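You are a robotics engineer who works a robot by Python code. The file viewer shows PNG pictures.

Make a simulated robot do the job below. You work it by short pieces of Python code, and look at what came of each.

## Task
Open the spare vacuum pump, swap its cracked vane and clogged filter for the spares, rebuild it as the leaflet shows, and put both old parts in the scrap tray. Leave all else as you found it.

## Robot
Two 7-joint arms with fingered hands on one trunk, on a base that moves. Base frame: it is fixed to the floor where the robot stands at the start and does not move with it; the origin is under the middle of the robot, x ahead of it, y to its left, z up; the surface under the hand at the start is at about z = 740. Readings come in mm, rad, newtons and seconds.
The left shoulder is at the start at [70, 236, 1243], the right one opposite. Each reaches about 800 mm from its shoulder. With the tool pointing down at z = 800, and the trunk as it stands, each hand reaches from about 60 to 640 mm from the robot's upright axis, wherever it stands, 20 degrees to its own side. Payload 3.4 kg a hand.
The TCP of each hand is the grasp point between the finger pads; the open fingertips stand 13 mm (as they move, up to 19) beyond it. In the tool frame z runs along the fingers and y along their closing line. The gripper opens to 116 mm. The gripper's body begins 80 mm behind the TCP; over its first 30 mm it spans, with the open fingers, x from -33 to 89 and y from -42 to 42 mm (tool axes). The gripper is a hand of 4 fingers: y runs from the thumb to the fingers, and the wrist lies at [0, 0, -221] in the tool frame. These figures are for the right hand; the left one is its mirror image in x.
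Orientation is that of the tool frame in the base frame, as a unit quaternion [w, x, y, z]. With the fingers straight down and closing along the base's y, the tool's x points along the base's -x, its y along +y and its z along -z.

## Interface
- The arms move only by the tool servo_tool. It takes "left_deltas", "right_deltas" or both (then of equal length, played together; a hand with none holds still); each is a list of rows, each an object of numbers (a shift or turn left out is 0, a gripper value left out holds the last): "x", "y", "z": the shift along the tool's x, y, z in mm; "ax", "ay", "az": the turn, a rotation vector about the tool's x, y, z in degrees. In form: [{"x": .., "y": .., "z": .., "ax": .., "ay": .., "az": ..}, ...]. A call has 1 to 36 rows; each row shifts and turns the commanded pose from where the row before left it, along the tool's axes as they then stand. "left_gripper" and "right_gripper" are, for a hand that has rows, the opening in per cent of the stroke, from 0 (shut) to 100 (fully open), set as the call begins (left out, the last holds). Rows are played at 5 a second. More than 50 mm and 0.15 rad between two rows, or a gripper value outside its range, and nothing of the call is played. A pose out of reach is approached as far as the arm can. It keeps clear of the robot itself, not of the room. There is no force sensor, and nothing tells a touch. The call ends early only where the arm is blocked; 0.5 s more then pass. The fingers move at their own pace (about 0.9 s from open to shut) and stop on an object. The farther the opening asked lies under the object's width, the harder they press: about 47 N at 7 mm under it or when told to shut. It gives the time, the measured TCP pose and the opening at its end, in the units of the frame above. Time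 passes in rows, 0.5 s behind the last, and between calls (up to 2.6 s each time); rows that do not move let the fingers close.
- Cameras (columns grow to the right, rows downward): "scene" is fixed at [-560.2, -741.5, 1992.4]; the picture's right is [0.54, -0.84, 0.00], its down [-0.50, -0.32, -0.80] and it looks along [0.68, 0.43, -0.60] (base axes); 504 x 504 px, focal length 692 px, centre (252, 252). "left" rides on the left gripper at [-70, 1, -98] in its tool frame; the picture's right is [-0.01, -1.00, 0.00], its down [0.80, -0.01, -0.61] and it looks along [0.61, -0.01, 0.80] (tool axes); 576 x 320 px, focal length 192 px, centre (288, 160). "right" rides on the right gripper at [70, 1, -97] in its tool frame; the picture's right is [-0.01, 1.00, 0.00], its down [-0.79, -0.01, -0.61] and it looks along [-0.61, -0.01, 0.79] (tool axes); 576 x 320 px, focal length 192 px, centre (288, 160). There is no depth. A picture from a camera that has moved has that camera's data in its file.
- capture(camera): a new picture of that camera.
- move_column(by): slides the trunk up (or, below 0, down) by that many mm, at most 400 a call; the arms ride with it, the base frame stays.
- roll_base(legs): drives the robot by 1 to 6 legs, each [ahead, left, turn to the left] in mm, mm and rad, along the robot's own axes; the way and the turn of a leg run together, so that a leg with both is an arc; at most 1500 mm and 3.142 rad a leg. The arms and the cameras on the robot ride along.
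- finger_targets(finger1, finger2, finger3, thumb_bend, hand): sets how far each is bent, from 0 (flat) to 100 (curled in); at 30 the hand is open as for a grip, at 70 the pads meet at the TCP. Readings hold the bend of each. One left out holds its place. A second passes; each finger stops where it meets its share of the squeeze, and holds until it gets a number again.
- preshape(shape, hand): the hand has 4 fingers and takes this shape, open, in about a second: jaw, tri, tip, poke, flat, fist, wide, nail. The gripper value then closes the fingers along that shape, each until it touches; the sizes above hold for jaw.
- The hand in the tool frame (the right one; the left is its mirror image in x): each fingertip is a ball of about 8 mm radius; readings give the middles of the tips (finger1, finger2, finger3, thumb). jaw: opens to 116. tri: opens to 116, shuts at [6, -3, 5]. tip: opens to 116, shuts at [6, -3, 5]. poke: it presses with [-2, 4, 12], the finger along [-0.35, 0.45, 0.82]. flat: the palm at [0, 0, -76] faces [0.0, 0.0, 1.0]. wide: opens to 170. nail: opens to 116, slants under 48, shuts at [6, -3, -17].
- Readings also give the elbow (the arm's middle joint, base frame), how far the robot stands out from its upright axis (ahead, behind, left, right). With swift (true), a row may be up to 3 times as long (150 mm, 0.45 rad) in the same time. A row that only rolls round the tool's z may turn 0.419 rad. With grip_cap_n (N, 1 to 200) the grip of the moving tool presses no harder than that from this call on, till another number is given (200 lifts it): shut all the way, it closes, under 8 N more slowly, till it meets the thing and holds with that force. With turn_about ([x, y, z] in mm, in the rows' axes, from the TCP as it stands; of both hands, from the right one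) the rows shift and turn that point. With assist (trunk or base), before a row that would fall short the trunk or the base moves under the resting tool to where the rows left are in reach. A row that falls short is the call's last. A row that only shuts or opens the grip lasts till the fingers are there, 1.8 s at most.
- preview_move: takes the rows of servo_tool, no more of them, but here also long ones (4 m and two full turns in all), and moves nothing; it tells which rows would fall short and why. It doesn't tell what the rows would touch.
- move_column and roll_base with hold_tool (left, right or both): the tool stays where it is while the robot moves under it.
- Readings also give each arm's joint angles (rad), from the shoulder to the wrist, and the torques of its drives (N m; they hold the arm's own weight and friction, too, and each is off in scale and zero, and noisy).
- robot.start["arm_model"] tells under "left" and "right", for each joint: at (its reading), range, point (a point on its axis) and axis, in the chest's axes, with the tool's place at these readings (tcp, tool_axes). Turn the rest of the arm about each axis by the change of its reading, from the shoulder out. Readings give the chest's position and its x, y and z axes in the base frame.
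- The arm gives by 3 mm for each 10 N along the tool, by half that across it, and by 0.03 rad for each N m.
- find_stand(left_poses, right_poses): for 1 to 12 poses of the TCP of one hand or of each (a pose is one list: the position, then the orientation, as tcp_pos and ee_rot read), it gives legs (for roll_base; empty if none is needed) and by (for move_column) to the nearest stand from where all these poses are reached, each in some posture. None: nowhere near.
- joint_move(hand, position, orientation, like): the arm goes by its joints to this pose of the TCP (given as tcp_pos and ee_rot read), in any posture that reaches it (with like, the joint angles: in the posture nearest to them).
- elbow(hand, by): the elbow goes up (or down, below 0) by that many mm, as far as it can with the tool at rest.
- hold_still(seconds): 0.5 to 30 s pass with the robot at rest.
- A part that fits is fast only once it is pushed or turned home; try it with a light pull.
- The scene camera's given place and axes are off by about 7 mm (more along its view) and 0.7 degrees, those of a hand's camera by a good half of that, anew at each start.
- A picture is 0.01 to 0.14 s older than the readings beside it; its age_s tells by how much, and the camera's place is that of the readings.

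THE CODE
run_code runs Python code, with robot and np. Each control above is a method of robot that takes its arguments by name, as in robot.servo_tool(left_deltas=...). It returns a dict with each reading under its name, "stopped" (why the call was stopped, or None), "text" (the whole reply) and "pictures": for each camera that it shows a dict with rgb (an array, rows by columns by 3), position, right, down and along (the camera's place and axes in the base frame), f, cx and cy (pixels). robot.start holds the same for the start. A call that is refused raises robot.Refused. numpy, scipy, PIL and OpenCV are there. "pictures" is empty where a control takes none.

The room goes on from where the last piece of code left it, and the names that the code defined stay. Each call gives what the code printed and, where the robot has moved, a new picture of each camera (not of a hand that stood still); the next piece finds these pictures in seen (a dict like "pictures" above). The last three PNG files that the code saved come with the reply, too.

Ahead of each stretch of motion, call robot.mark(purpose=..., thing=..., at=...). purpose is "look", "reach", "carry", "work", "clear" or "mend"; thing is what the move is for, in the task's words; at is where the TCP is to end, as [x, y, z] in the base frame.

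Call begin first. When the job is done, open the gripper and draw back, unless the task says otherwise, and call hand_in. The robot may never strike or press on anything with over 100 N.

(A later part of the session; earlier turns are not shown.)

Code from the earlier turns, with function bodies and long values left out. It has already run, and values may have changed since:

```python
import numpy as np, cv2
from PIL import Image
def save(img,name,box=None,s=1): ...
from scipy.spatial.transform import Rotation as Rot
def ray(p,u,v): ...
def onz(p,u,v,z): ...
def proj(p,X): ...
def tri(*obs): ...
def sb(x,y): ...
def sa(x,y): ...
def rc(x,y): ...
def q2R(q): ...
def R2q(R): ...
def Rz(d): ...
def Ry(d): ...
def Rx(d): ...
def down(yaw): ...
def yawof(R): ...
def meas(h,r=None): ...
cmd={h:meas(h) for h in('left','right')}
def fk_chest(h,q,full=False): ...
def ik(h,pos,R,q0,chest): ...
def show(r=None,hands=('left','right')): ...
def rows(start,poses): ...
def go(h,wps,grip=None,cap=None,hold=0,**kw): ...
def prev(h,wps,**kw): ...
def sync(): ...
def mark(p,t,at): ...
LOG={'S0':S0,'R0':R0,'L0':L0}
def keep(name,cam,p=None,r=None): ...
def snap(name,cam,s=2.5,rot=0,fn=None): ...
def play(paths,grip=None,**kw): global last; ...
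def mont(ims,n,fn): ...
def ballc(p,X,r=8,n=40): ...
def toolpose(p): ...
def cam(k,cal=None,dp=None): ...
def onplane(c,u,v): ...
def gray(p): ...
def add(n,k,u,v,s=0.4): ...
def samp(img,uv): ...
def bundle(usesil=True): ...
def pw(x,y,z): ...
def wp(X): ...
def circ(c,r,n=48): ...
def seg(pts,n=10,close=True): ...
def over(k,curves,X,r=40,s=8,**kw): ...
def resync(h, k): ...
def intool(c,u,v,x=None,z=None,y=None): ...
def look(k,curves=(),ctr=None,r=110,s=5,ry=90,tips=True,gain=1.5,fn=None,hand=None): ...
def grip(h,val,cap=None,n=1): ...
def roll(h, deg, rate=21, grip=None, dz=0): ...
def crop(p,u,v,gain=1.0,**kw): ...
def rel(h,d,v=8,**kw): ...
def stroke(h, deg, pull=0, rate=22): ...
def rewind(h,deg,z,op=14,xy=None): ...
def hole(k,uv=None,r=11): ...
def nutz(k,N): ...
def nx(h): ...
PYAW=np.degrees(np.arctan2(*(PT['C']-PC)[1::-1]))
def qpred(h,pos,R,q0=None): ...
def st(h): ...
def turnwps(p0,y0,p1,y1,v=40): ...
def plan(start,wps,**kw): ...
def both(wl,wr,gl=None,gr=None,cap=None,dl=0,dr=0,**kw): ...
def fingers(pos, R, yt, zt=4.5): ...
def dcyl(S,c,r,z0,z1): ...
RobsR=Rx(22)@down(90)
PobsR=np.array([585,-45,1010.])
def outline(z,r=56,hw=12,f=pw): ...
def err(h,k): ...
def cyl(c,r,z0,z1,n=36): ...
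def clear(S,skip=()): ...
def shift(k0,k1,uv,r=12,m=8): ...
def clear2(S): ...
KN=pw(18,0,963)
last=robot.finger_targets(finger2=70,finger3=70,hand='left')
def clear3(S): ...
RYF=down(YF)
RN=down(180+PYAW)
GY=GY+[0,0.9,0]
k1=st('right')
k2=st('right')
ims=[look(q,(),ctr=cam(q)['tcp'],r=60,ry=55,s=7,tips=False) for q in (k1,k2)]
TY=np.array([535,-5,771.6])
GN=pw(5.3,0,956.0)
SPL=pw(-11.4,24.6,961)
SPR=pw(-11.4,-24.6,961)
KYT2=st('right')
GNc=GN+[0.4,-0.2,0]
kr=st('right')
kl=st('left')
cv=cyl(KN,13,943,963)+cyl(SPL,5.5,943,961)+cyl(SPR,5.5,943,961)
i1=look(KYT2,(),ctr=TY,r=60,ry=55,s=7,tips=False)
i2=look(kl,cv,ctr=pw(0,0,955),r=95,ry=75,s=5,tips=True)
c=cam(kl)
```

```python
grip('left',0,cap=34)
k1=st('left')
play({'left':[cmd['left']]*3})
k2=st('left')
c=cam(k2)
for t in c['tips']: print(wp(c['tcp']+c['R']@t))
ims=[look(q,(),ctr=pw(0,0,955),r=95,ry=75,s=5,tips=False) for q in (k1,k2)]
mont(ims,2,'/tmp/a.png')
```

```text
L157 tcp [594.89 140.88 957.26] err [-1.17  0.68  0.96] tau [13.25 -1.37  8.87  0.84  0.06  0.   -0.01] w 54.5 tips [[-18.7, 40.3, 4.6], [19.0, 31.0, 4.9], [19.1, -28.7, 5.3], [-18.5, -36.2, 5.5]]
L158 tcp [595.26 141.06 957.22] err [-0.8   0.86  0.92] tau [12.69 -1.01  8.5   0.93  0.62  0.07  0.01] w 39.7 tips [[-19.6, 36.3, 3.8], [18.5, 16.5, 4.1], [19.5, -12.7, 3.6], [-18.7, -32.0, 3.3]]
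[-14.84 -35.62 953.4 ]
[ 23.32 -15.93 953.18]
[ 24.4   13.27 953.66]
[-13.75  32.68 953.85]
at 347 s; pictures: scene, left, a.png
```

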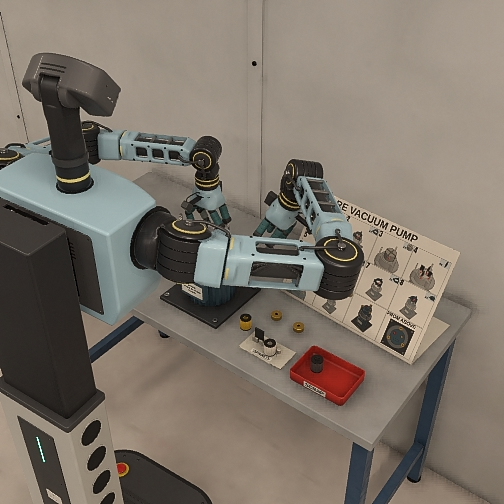

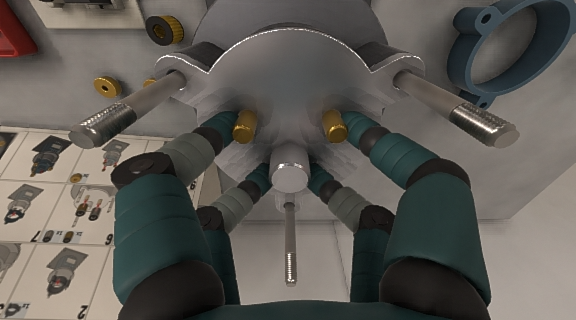

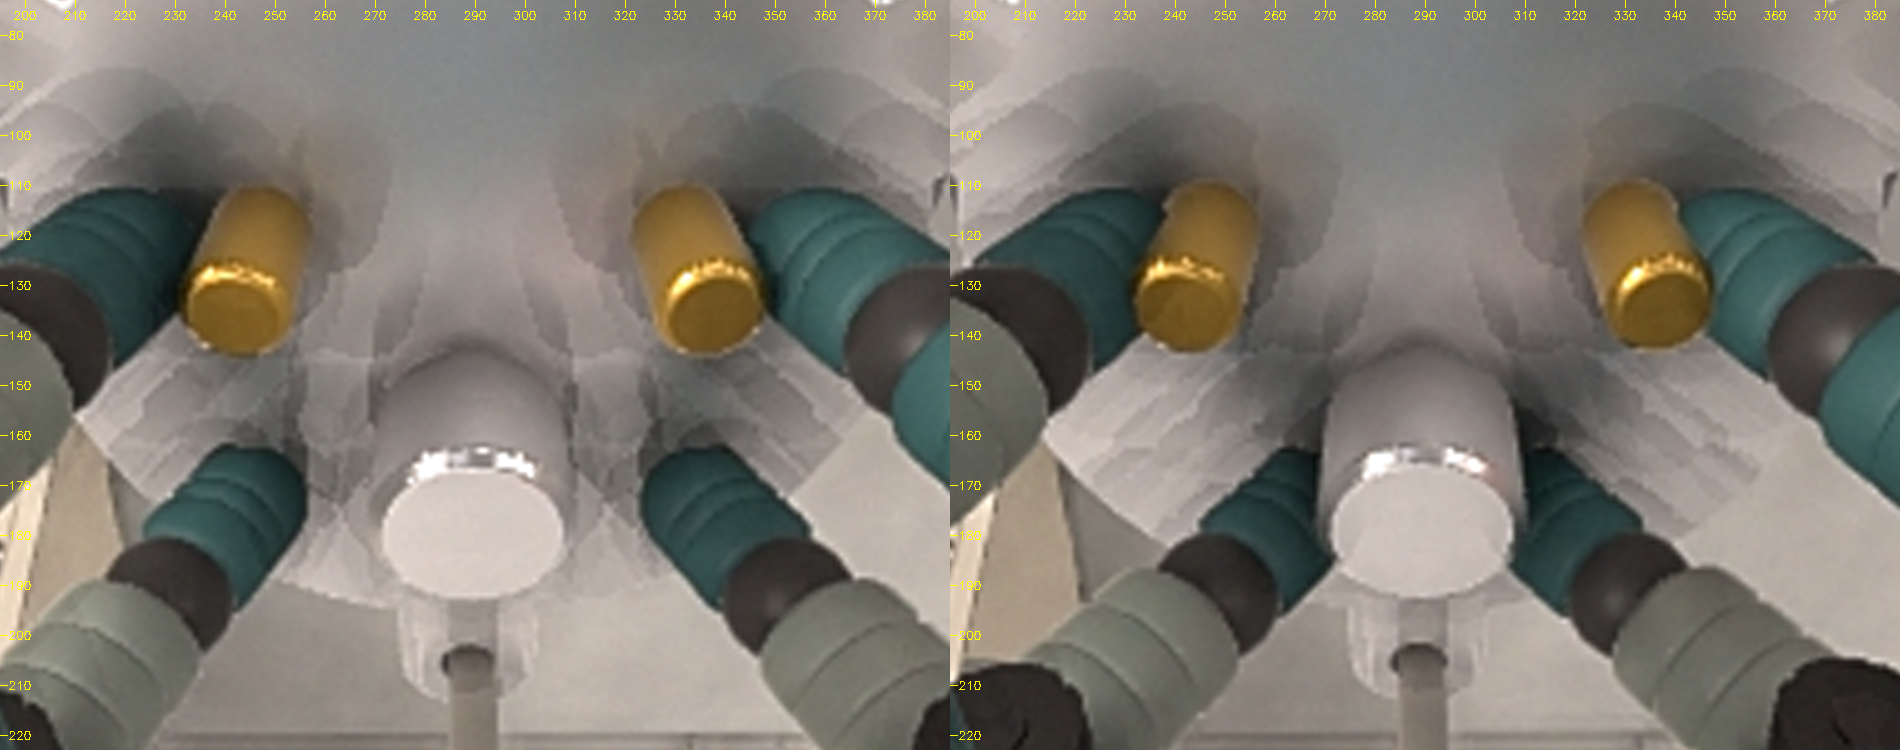

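```python
KPL0=k2
mark('carry','end plate',GNc+[0,0,18])
go('left',[(GNc+[0,0,18],RN)],v=4)
k3=st('left');kr3=st('right')
pts=[(243,133),(336,133),(289,178),(211,68),(368,68)]
print([shift(KPL0,k3,p,r=10).round(2) for p in pts])
i1=look(k3,(),ctr=cam(k3)['tcp'],r=150,ry=110,s=3,tips=False)
i3=look(kr3,(),ctr=pw(0,0,950),r=55,ry=45,s=8,tips=False,gain=1.2)
mont([i1,i3],2,'/tmp/a.png')
```

```text
L159 tcp [599.24 140.13 973.6 ] err [ 3.18 -0.07 -0.4 ] tau [10.4  -3.97  7.09  3.78  4.05  1.84 -0.04] w 0.0 tips [[-18.5, 5.2, 4.3], [19.4, 14.5, 6.8], [18.7, -14.1, 6.4], [-18.2, -6.8, 4.8]]
R160 tcp [ 584.96  -48.38 1008.3 ] err [-0.04 -3.38 -1.7 ] tau [ 9.72  1.73  7.03  0.05  0.16 -0.19 -0.18] w 45.6 tips [[18.6, 30.4, 5.4], [-19.0, 30.8, 5.0], [-19.2, -30.7, 5.3], [19.3, -31.4, 5.2]]
[array([-7.16,  3.58,  0.32]), array([8.  , 0.  , 0.17]), array([ 8.  , -8.  ,  0.28]), array([ 5.25, -8.  ,  0.52]), array([-2.  , -8.  ,  0.68])]
at 349 s; pictures: scene, left, a.png
```

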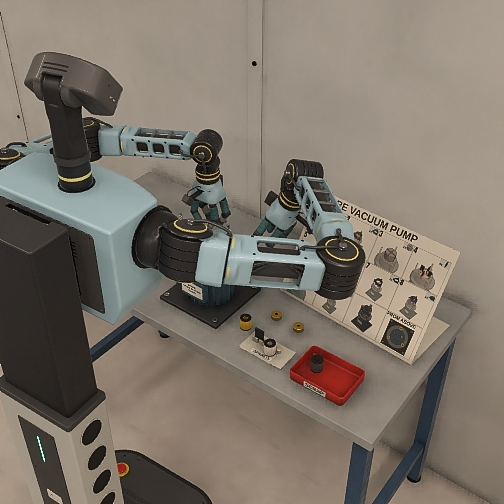

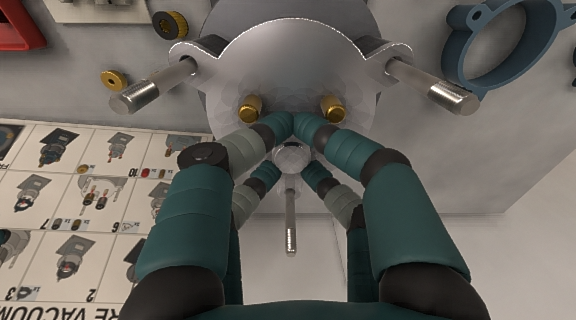

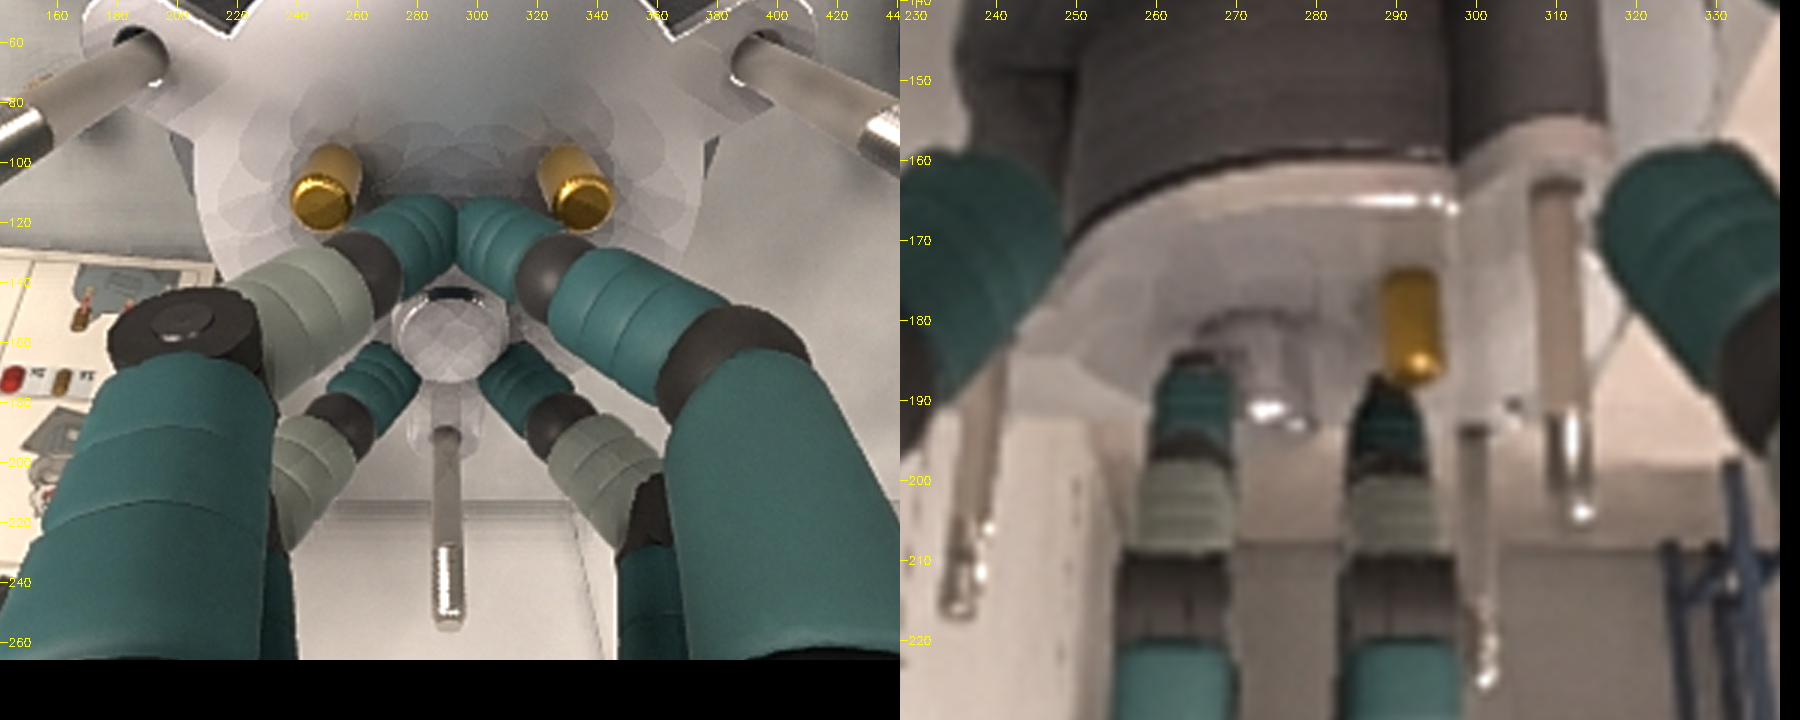

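```python
ks=[q for q in LOG if q[0]=='R' and q[1:].isdigit() and int(q[1:])>=106 and abs(cam(q)['tcp'][2]-1008)<3]
print(ks)
from PIL import ImageDraw
ims=[]
for q in ks:
    im=Image.fromarray(look(q,(),ctr=pw(0,0,948),r=48,ry=30,s=5,tips=False,gain=1.3)); ImageDraw.Draw(im).text((220,280),q,fill=(255,0,0)); ims.append(np.array(im))
mont(ims,4,'/tmp/a.png')
print(last['text'])
```

```text
['R106', 'R108', 'R110', 'R112', 'R115', 'R118', 'R123', 'R125', 'R127', 'R130', 'R132', 'R136', 'R138', 'R140', 'R144', 'R155', 'R160']
time: 348.8
left_tcp_pos: [599.6, 140.2, 974.2]
left_ee_rot: [0.001, 0.999, -0.035, 0.003]
left_grip_width: 0.0
left_shape: jaw
left_bend: [71.0, 65.0, 65.0, 70.0]
left_fingertips: [[-18.5, 5.2, 4.3], [19.4, 14.5, 6.8], [18.7, -14.1, 6.4], [-18.2, -6.8, 4.8]]
left_joint angles: [1.374, 0.286, -1.466, 1.515, -1.772, 1.602, 2.714]
left_joint torques: [10.4, -3.97, 7.09, 3.78, 4.05, 1.84, -0.04]
left_elbow: [460.8, 418.0, 1192.1]
right_tcp_pos: [585.6, -47.9, 1007.3]
right_ee_rot: [0.135, -0.694, 0.694, 0.136]
right_grip_width: 45.6
right_shape: jaw
right_bend: [54.0, 54.0, 54.0, 54.0]
right_fingertips: [[18.6, 30.4, 5.4], [-19.0, 30.8, 5.0], [-19.2, -30.7, 5.3], [19.3, -31.4, 5.2]]
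right_joint angles: [1.255, 1.051, -1.272, 1.887, -1.447, 1.36, 0.791]
right_joint torques: [9.72, 1.73, 7.03, 0.05, 0.16, -0.19, -0.18]
right_elbow: [350.4, -329.2, 1201.1]
left joints allow a turn about the tool's z of: [5.585, -0.524]
trunk travel left (down, up): [-747.0, 193.0]
robot x, y, heading: [128.5, 126.6, 0.007]
stands out: [525.0, 263.0, 347.0, 532.0]
chest position: [130.6, 128.8, 1242.6]
chest axes: [[1.0, 0.0027, -0.0056], [-0.0027, 1.0, 0.0012], [0.0056, -0.0012, 1.0]]
at 349 s; pictures: a.png
```

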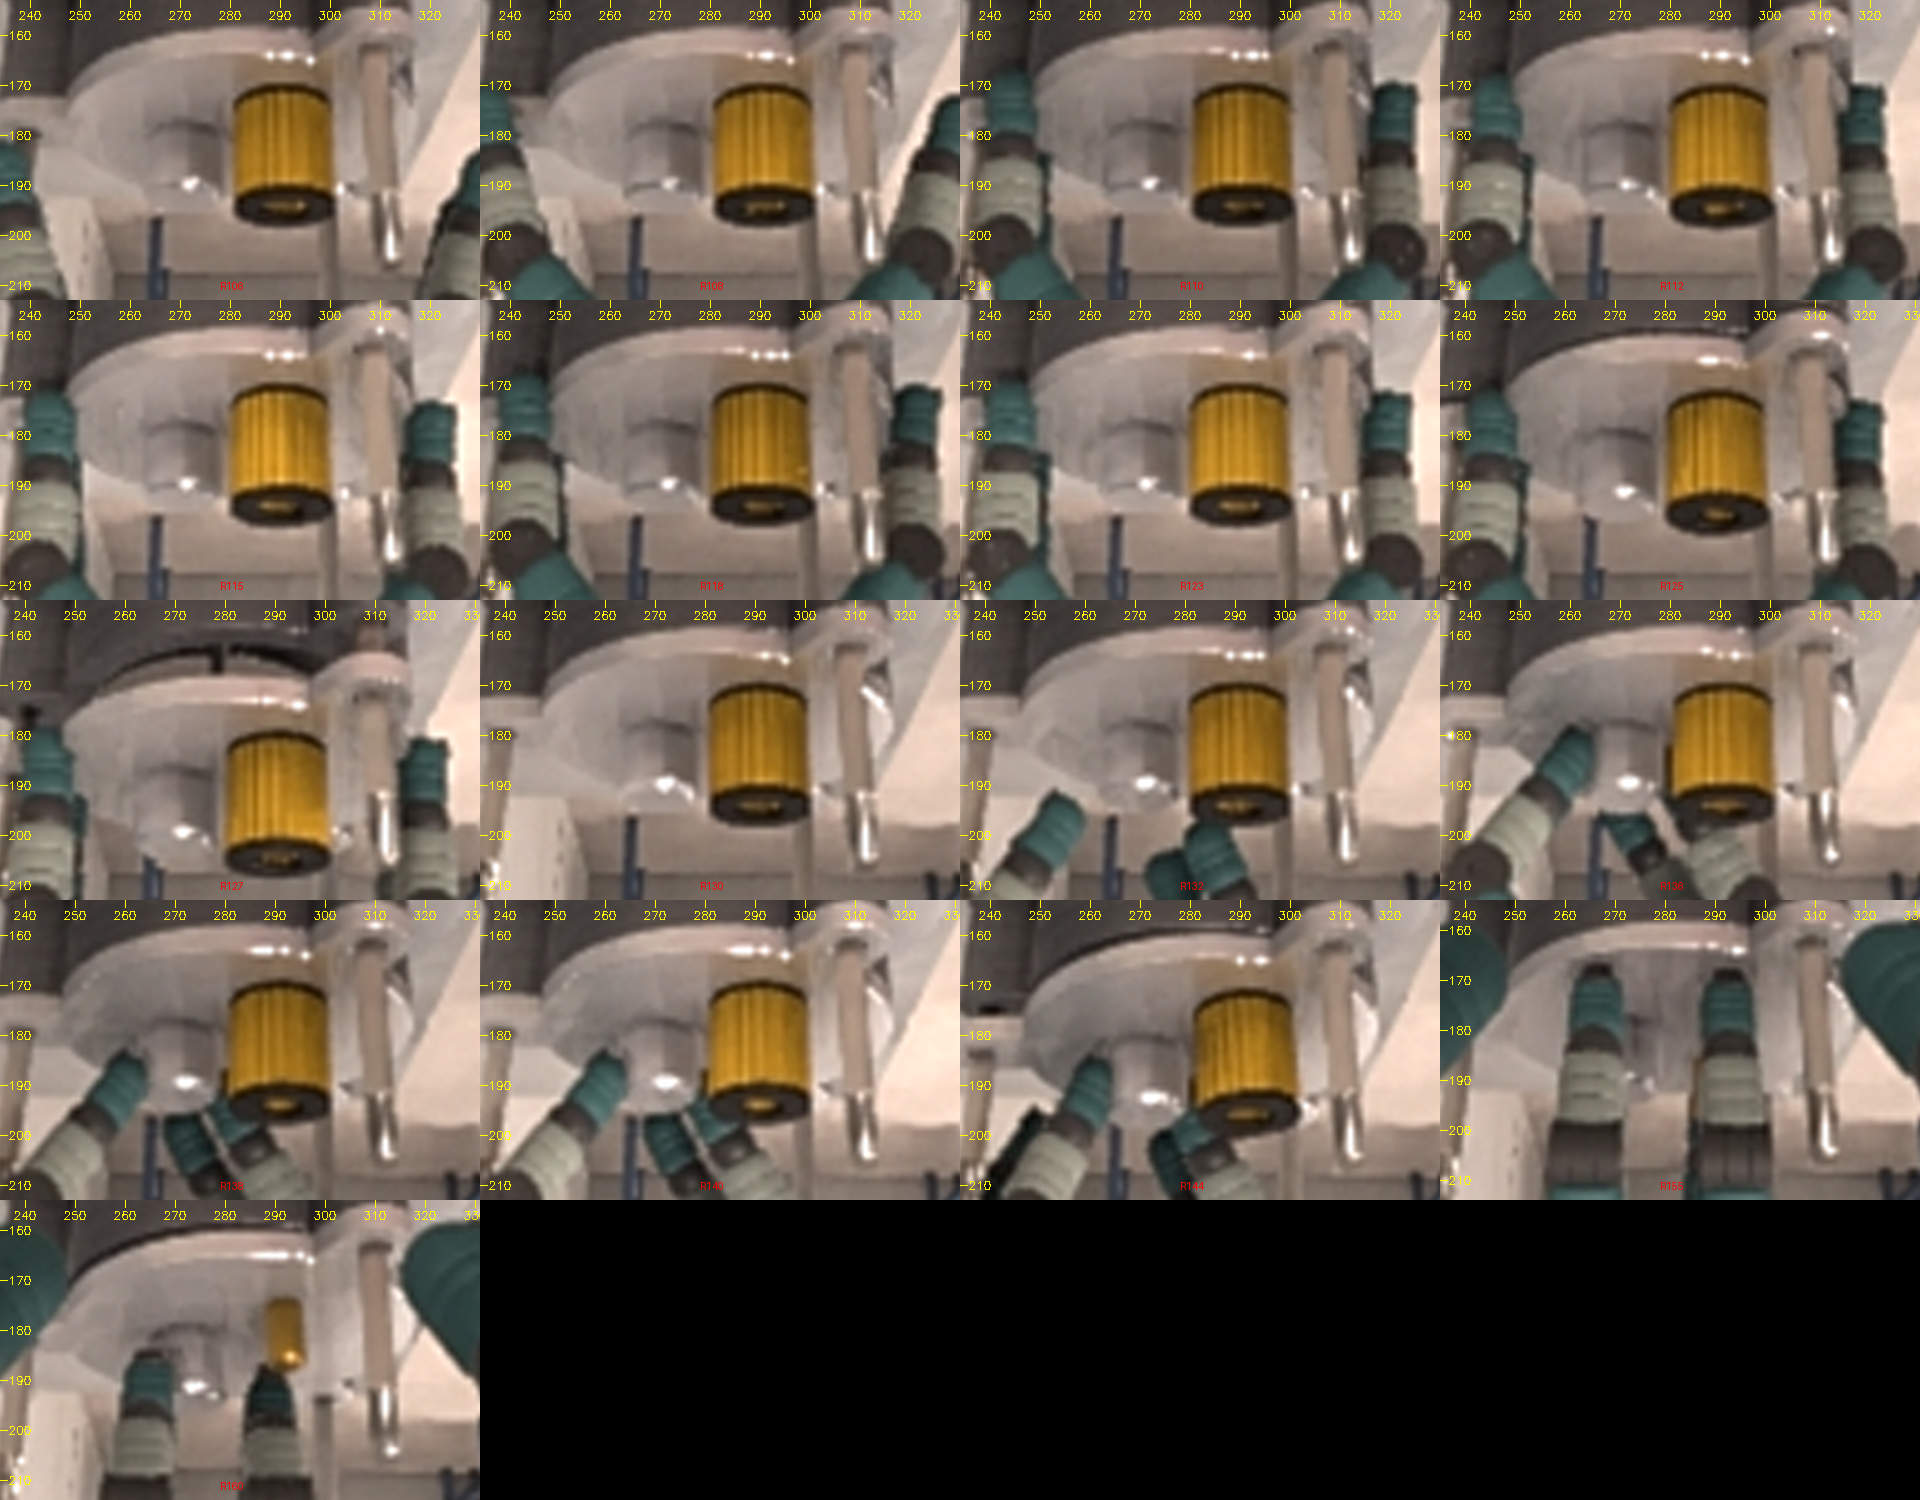

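```python
def jac(h,q,chestR=np.eye(3)):
    m=robot.start['arm_model'][h];P=[np.array(p,float) for p in m['point']];A=[np.array(a,float) for a in m['axis']];T=np.array(m['tcp'],float)
    for i in range(7):
        Rr=Rot.from_rotvec(A[i]/np.linalg.norm(A[i])*(q[i]-m['at'][i])).as_matrix()
        for j in range(i+1,7): P[j]=P[i]+Rr@(P[j]-P[i]);A[j]=Rr@A[j]
        T=P[i]+Rr@(T-P[i])
    return np.array([np.r_[np.cross(A[i],(T-P[i])/1000),A[i]] for i in range(7)]),T
def wrench(h,q,t,t0,sig=np.array([.4,.4,.3,.3,.1,.1,.05])):
    J,_=jac(h,q);d=np.array(t)-np.array(t0)
    A=np.vstack([J/sig[:,None],np.c_[np.zeros((3,3)),np.eye(3)/0.15]]);b=np.r_[d/sig,0,0,0]
    w=np.linalg.lstsq(A,b,rcond=None)[0];return (-w).round(2),(J@w-d).round(2)
q1=[1.415,0.304,-1.513,1.45,-1.724,1.562,0.721];q2=last['left_joint angles']
print(jac('left',q1)[0].round(2))
b=[13.25,-1.0,8.6,0.5,-0.1,-0.3,0.06]
print('L142',wrench('left',q1,[10,-0.61,4.89,0.38,0.11,-0.04,-0.01],b))
print('L143',wrench('left',q1,[15.29,-1.61,10.87,0.56,0.26,-0.29,0.05],b))
b=[13.27,-1.2,8.88,0.9,0.08,0.02,0]
print('L158',wrench('left',q2,[12.69,-1.01,8.5,0.93,0.62,0.07,0.01],b))
print('L159',wrench('left',q2,last['left_joint torques'],b))
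for q in ('L122','L124','L126','L128'): print(q,cam(q)['tcp'],Rot.from_matrix(cam(q)['R']@down(90+PYAW).T).as_rotvec(degrees=True))
ims=[look(q,(),r=200,ry=150,s=2,tips=False,gain=1.2) for q in ('L109','L111','L117','L122','L126','L129')]
mont(ims,2,'/tmp/a.png')
```

```text
[[ 0.27 -0.    0.42  0.   -1.   -0.  ]
 [ 0.21  0.46 -0.03  0.15 -0.    0.99]
 [ 0.11 -0.19  0.32 -0.94 -0.3   0.14]
 [-0.25 -0.18  0.04 -0.13 -0.05 -0.99]
 [-0.2  -0.09 -0.   -0.42  0.91  0.01]
 [-0.09  0.2  -0.    0.91  0.42  0.01]
 [ 0.    0.    0.   -0.01 -0.    1.  ]]
L142 (array([ 1.25, -0.88,  8.77, -0.01,  0.02,  0.07]), array([-0.75, -0.04,  0.56, -0.05, -0.04,  0.04,  0.  ]))
L143 (array([ 0.75,  0.35, -6.25,  0.06, -0.13, -0.  ]), array([ 0.26,  0.09, -0.25,  0.46, -0.05, -0.01,  0.01]))
L158 (array([ 1.48, -0.27,  0.61,  0.13, -0.13, -0.02]), array([-0.19, -0.38,  0.05,  0.25, -0.09,  0.05,  0.01]))
L159 (array([17.3 , -2.75, -3.08,  0.16, -0.35,  0.01]), array([-0.82, -0.01,  0.35,  1.14, -0.22,  0.06,  0.03]))
L122 [590.95 141.65 947.44] [ 0.22 -0.06 -0.24]
L124 [591.86 141.41 951.74] [ 0.23 -0.06 -0.31]
L126 [590.86 141.77 963.69] [ 0.23 -0.05 -0.31]
L128 [590.81 141.67 964.83] [ 0.24 -0.07 -0.24]
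at 349 s; pictures: a.png
```

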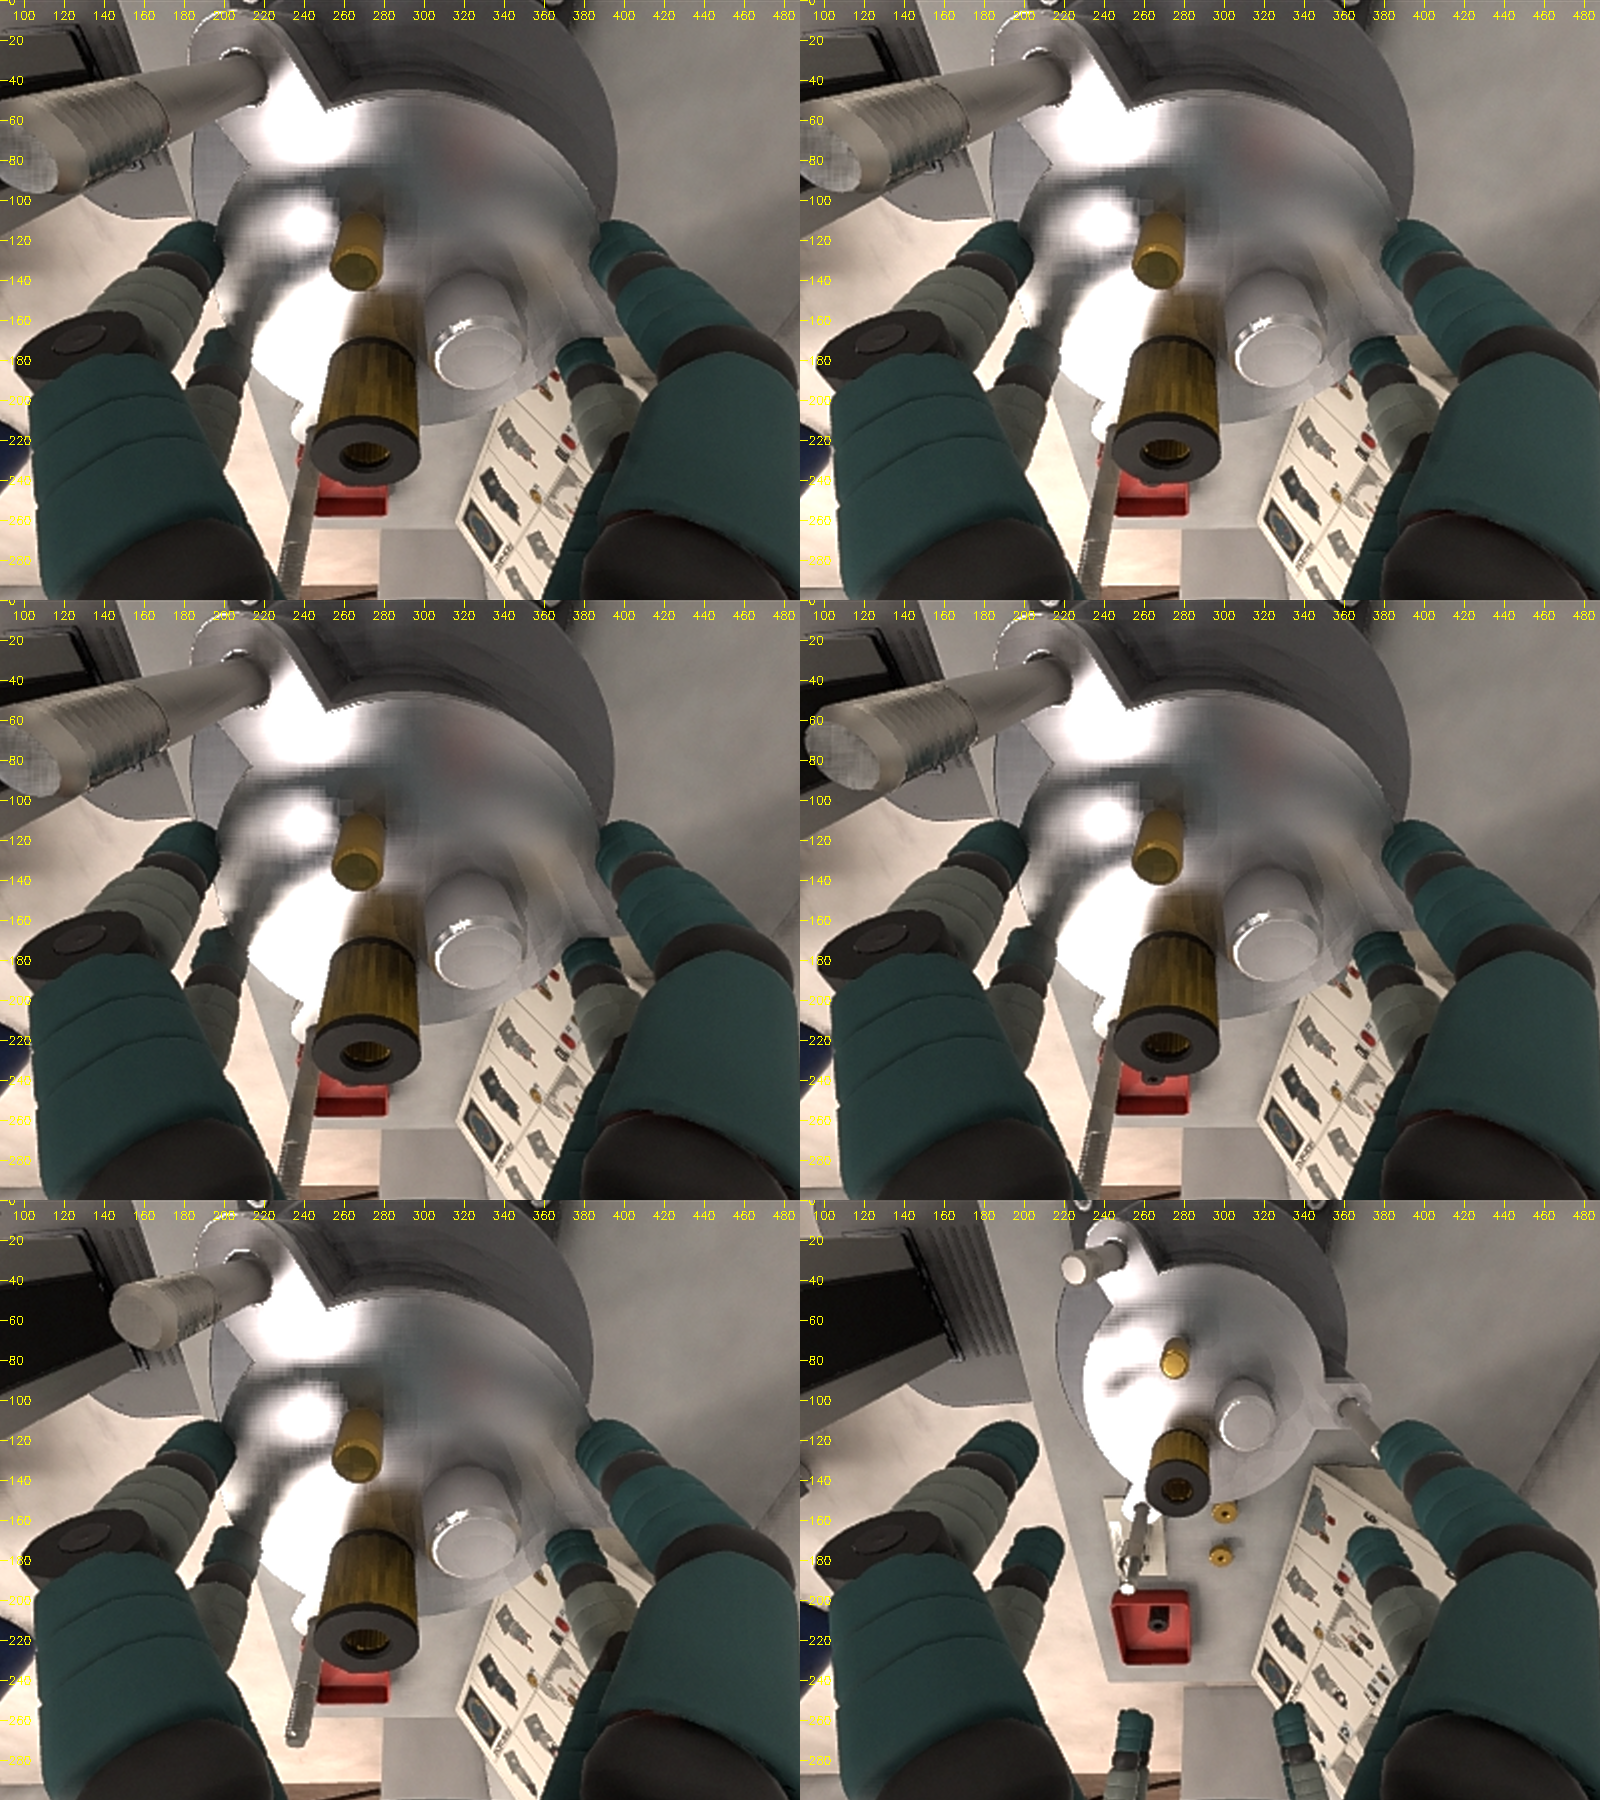

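```python
RP=down(150+PYAW)
for yt in (66,57): print(clear3(fingers(pw(0,0,947),RP,yt)))
for yw in (180,165,150): print(yw,clear3(fingers(pw(2,0,980),down(yw+PYAW),40)))
GP=pw(0,0,946.8)+[0.9,-0.7,-0.8]
mark('mend','end plate',GP)
grip('left',55,cap=10)
k0=st('left')
go('left',[(np.r_[GP[:2],980],RP)],v=10)
go('left',[(np.r_[GP[:2],970],RP,4),(GP+[0,0,8],RP,8)],grip=100)
k1=st('left')
i1=look(k1,[outline(943),outline(935)],r=200,ry=150,s=4,tips=True,gain=1.2,fn='/tmp/a.png')
c=cam(k1)
for t in c['tips']: p=wp(c['tcp']+c['R']@t);print(p,np.hypot(*p[:2]))
```

```text
{'SP': 29.3, 'KN': 27.1, 'A': 7.4, 'B': 26.8, 'C': 26.8}
{'SP': 25.4, 'KN': 23.3, 'A': 10.7, 'B': 26.6, 'C': 26.6}
180 {'SP': 9.8, 'KN': 22.1, 'A': 9.6, 'B': 9.6, 'C': 50.7}
165 {'SP': 12.6, 'KN': 18.4, 'A': 8.8, 'B': 18.7, 'C': 39.2}
150 {'SP': 18.0, 'KN': 15.3, 'A': 16.9, 'B': 30.9, 'C': 27.5}
L161 tcp [594.73 139.84 974.65] err [-1.33 -0.36  0.65] tau [13.29 -1.46  8.6   0.74  0.05 -0.07 -0.02] w 63.7 tips [[-18.7, 39.5, 4.8], [19.3, 40.0, 3.5], [18.6, -40.4, 3.5], [-19.2, -40.0, 4.7]]
L162 tcp [590.76 141.03 955.55] err [-0.51  0.95  1.55] tau [12.65 -0.34  8.58  0.91 -0.07  0.    0.05] w 115.7 tips [[-18.9, 65.5, 4.0], [19.2, 65.9, 3.7], [19.0, -66.5, 4.1], [-17.7, -66.5, 4.3]]
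[-49.   -46.76 951.88] 67.73069021303628
[-16.3  -66.31 951.98] 68.28766509198229
[ 50.28  48.13 951.12] 69.60052226579053
[ 18.58  66.63 951.11] 69.17329799671607
at 355 s; pictures: scene, left, a.png
```

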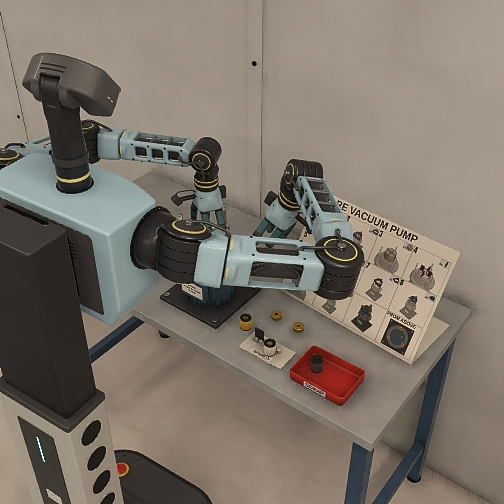

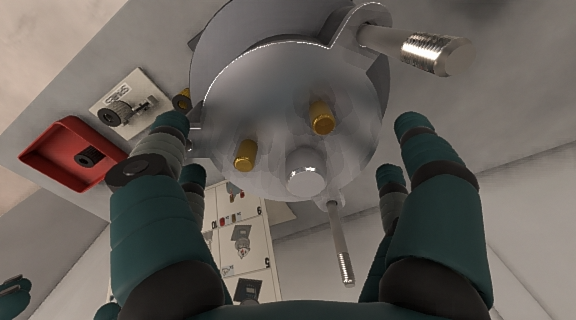

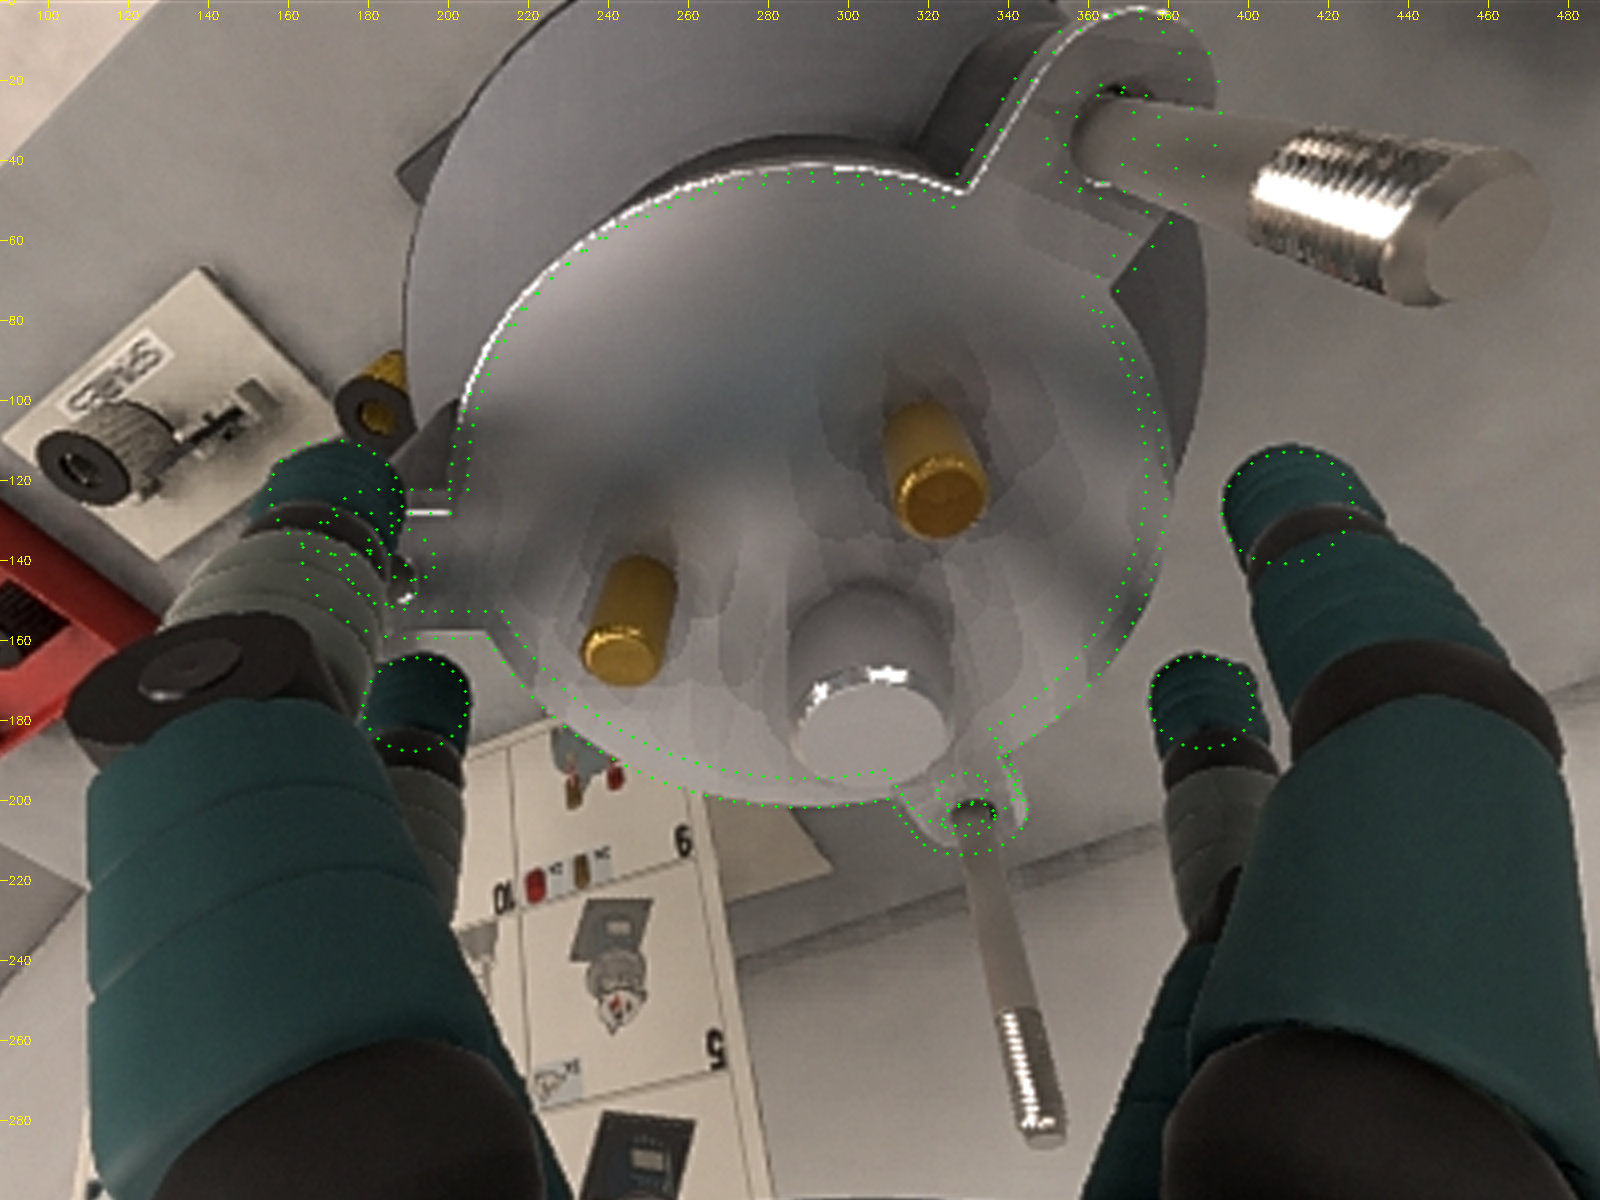

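```python
GP=np.array([590.7,140.1,945.3])
mark('reach','end plate',GP)
go('left',[(GP,RP)],v=5)
k0=st('left')
go('left',[(GP,RP)],grip=83,cap=9,hold=4)
k1=st('left');kr=st('right')
c=cam(k1)
for t in c['tips']: p=wp(c['tcp']+c['R']@t);print(p,np.hypot(*p[:2]))
i1=look(k1,(),r=160,ry=120,s=3,tips=False,gain=1.2)
i3=look(kr,(),ctr=pw(0,0,950),r=55,ry=45,s=8,tips=False,gain=1.2)
mont([i1,i3],2,'/tmp/a.png')
```

```text
L163 tcp [589.69 140.39 947.02] err [-1.01  0.29  1.72] tau [12.31 -0.73  7.95  1.28  0.21  0.02 -0.02] w 115.7 tips [[-18.9, 65.5, 4.0], [19.2, 65.9, 3.7], [19.0, -66.5, 4.1], [-17.7, -66.5, 4.3]]
L164 tcp [589.43 140.67 947.71] err [-1.27  0.57  2.41] tau [ 9.58 -0.67  4.49  0.    0.1   0.18  0.26] w 100.4 tips [[-19.7, 55.6, 6.1], [19.5, 56.0, 5.8], [19.3, -56.7, 5.3], [-19.1, -57.4, 4.9]]
R165 tcp [ 583.98  -49.14 1008.39] err [-1.02 -4.14 -1.61] tau [10.03  1.95  7.26  0.46  0.16 -0.19 -0.17] w 45.6 tips [[18.6, 30.4, 5.4], [-19.0, 30.8, 5.0], [-19.2, -30.7, 5.3], [19.3, -31.4, 5.2]]
[-46.18 -38.06 941.8 ] 59.83758223246409
[-12.61 -58.31 941.91] 59.66316920074537
[ 44.47  38.86 942.21] 59.056130635229295
[ 11.75  58.97 942.8 ] 60.13037825876528
at 358 s; pictures: scene, left, a.png
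```

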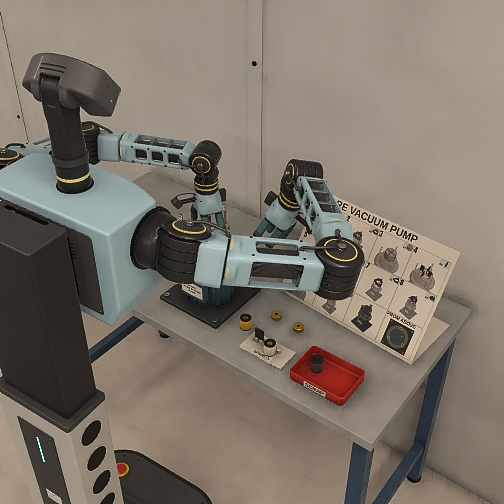

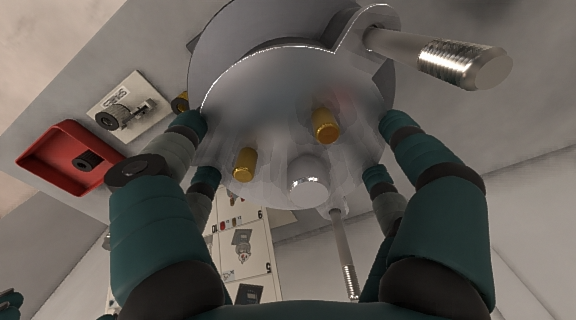

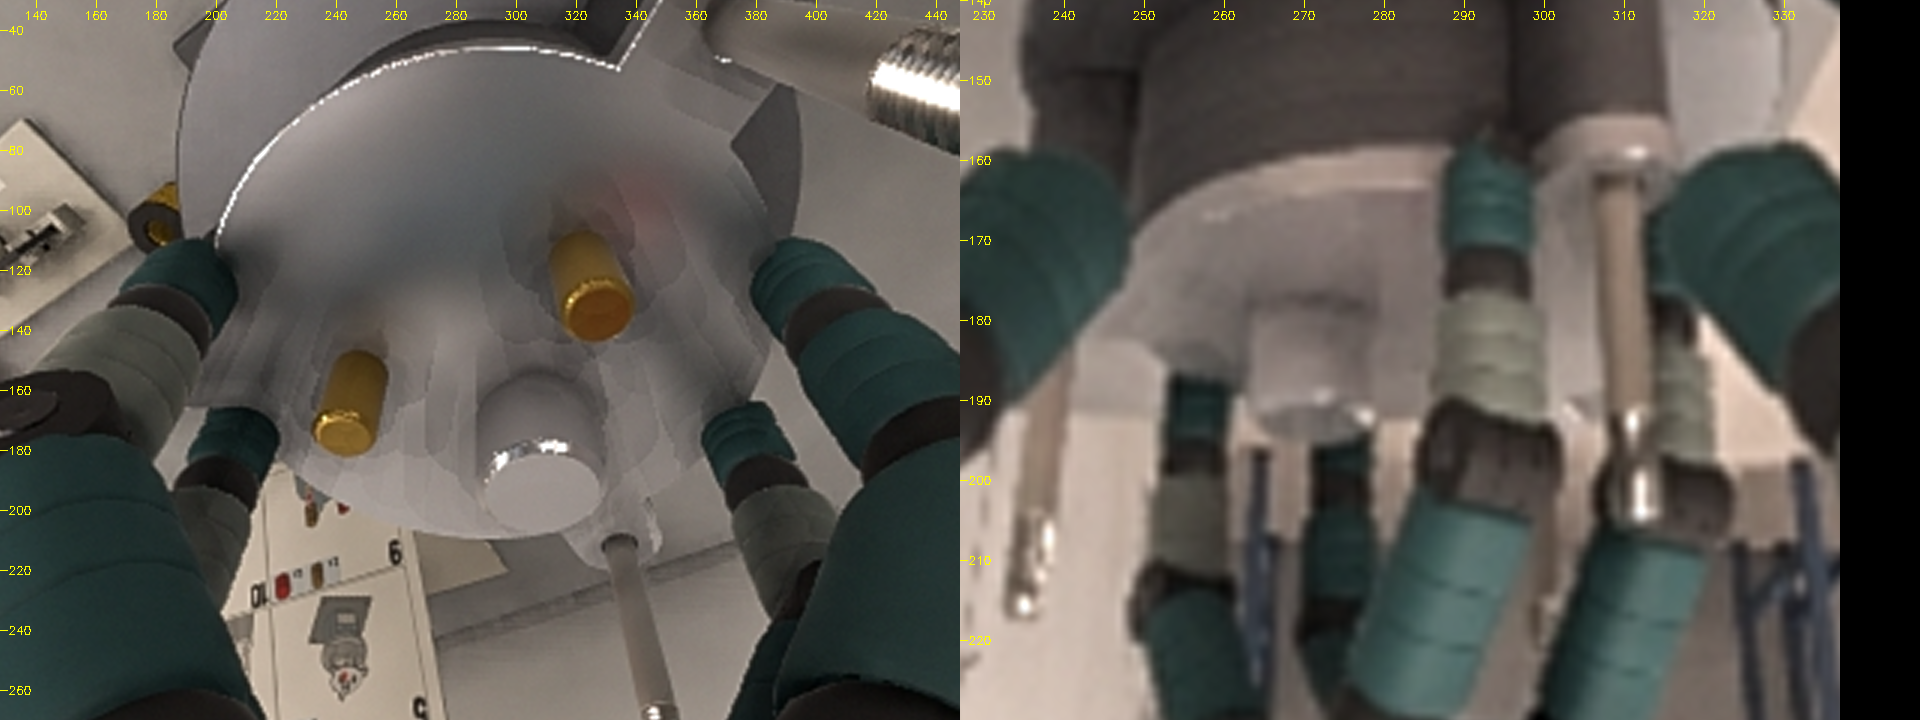

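```python
KPL0=k1
mark('carry','end plate',[590.7,140.1,1025])
GP2=GP+[0.5,0,0]
try:
    go('left',[(GP2+[0,0,11],RP)],v=5)
except RuntimeError as ex: print(ex)
k3=st('left');kr3=st('right')
pts=[(245,170),(327,132),(308,190),(333,54)]
print([shift(KPL0,k3,p,r=10).round(2) for p in pts])
i1=look(k3,(),r=160,ry=120,s=3,tips=False,gain=1.2)
i3=look(kr3,(),ctr=pw(0,0,950),r=55,ry=45,s=8,tips=False,gain=1.2)
mont([i1,i3],2,'/tmp/a.png')
```

```text
L166 tcp [590.81 140.41 957.05] err [-0.39  0.31  0.75] tau [12.71 -1.24  8.08  0.67  0.05  0.16  0.06] w 95.6 tips [[-18.8, 48.8, 7.1], [19.3, 47.3, 7.1], [18.9, -48.2, 6.7], [-19.5, -50.9, 6.1]]
R167 tcp [ 583.97  -47.25 1009.17] err [-1.03 -2.25 -0.83] tau [ 9.7   2.91  7.4   0.63  0.2  -0.29 -0.2 ] w 45.6 tips [[18.6, 30.4, 5.4], [-19.0, 30.8, 5.0], [-19.2, -30.7, 5.3], [19.3, -31.4, 5.2]]
[array([6.34, 6.99, 0.42]), array([-6.5 , -8.  ,  0.59]), array([-0.5 , -8.  ,  0.11]), array([-7.09, -3.73,  0.86])]
at 359 s; pictures: scene, left, a.png
```

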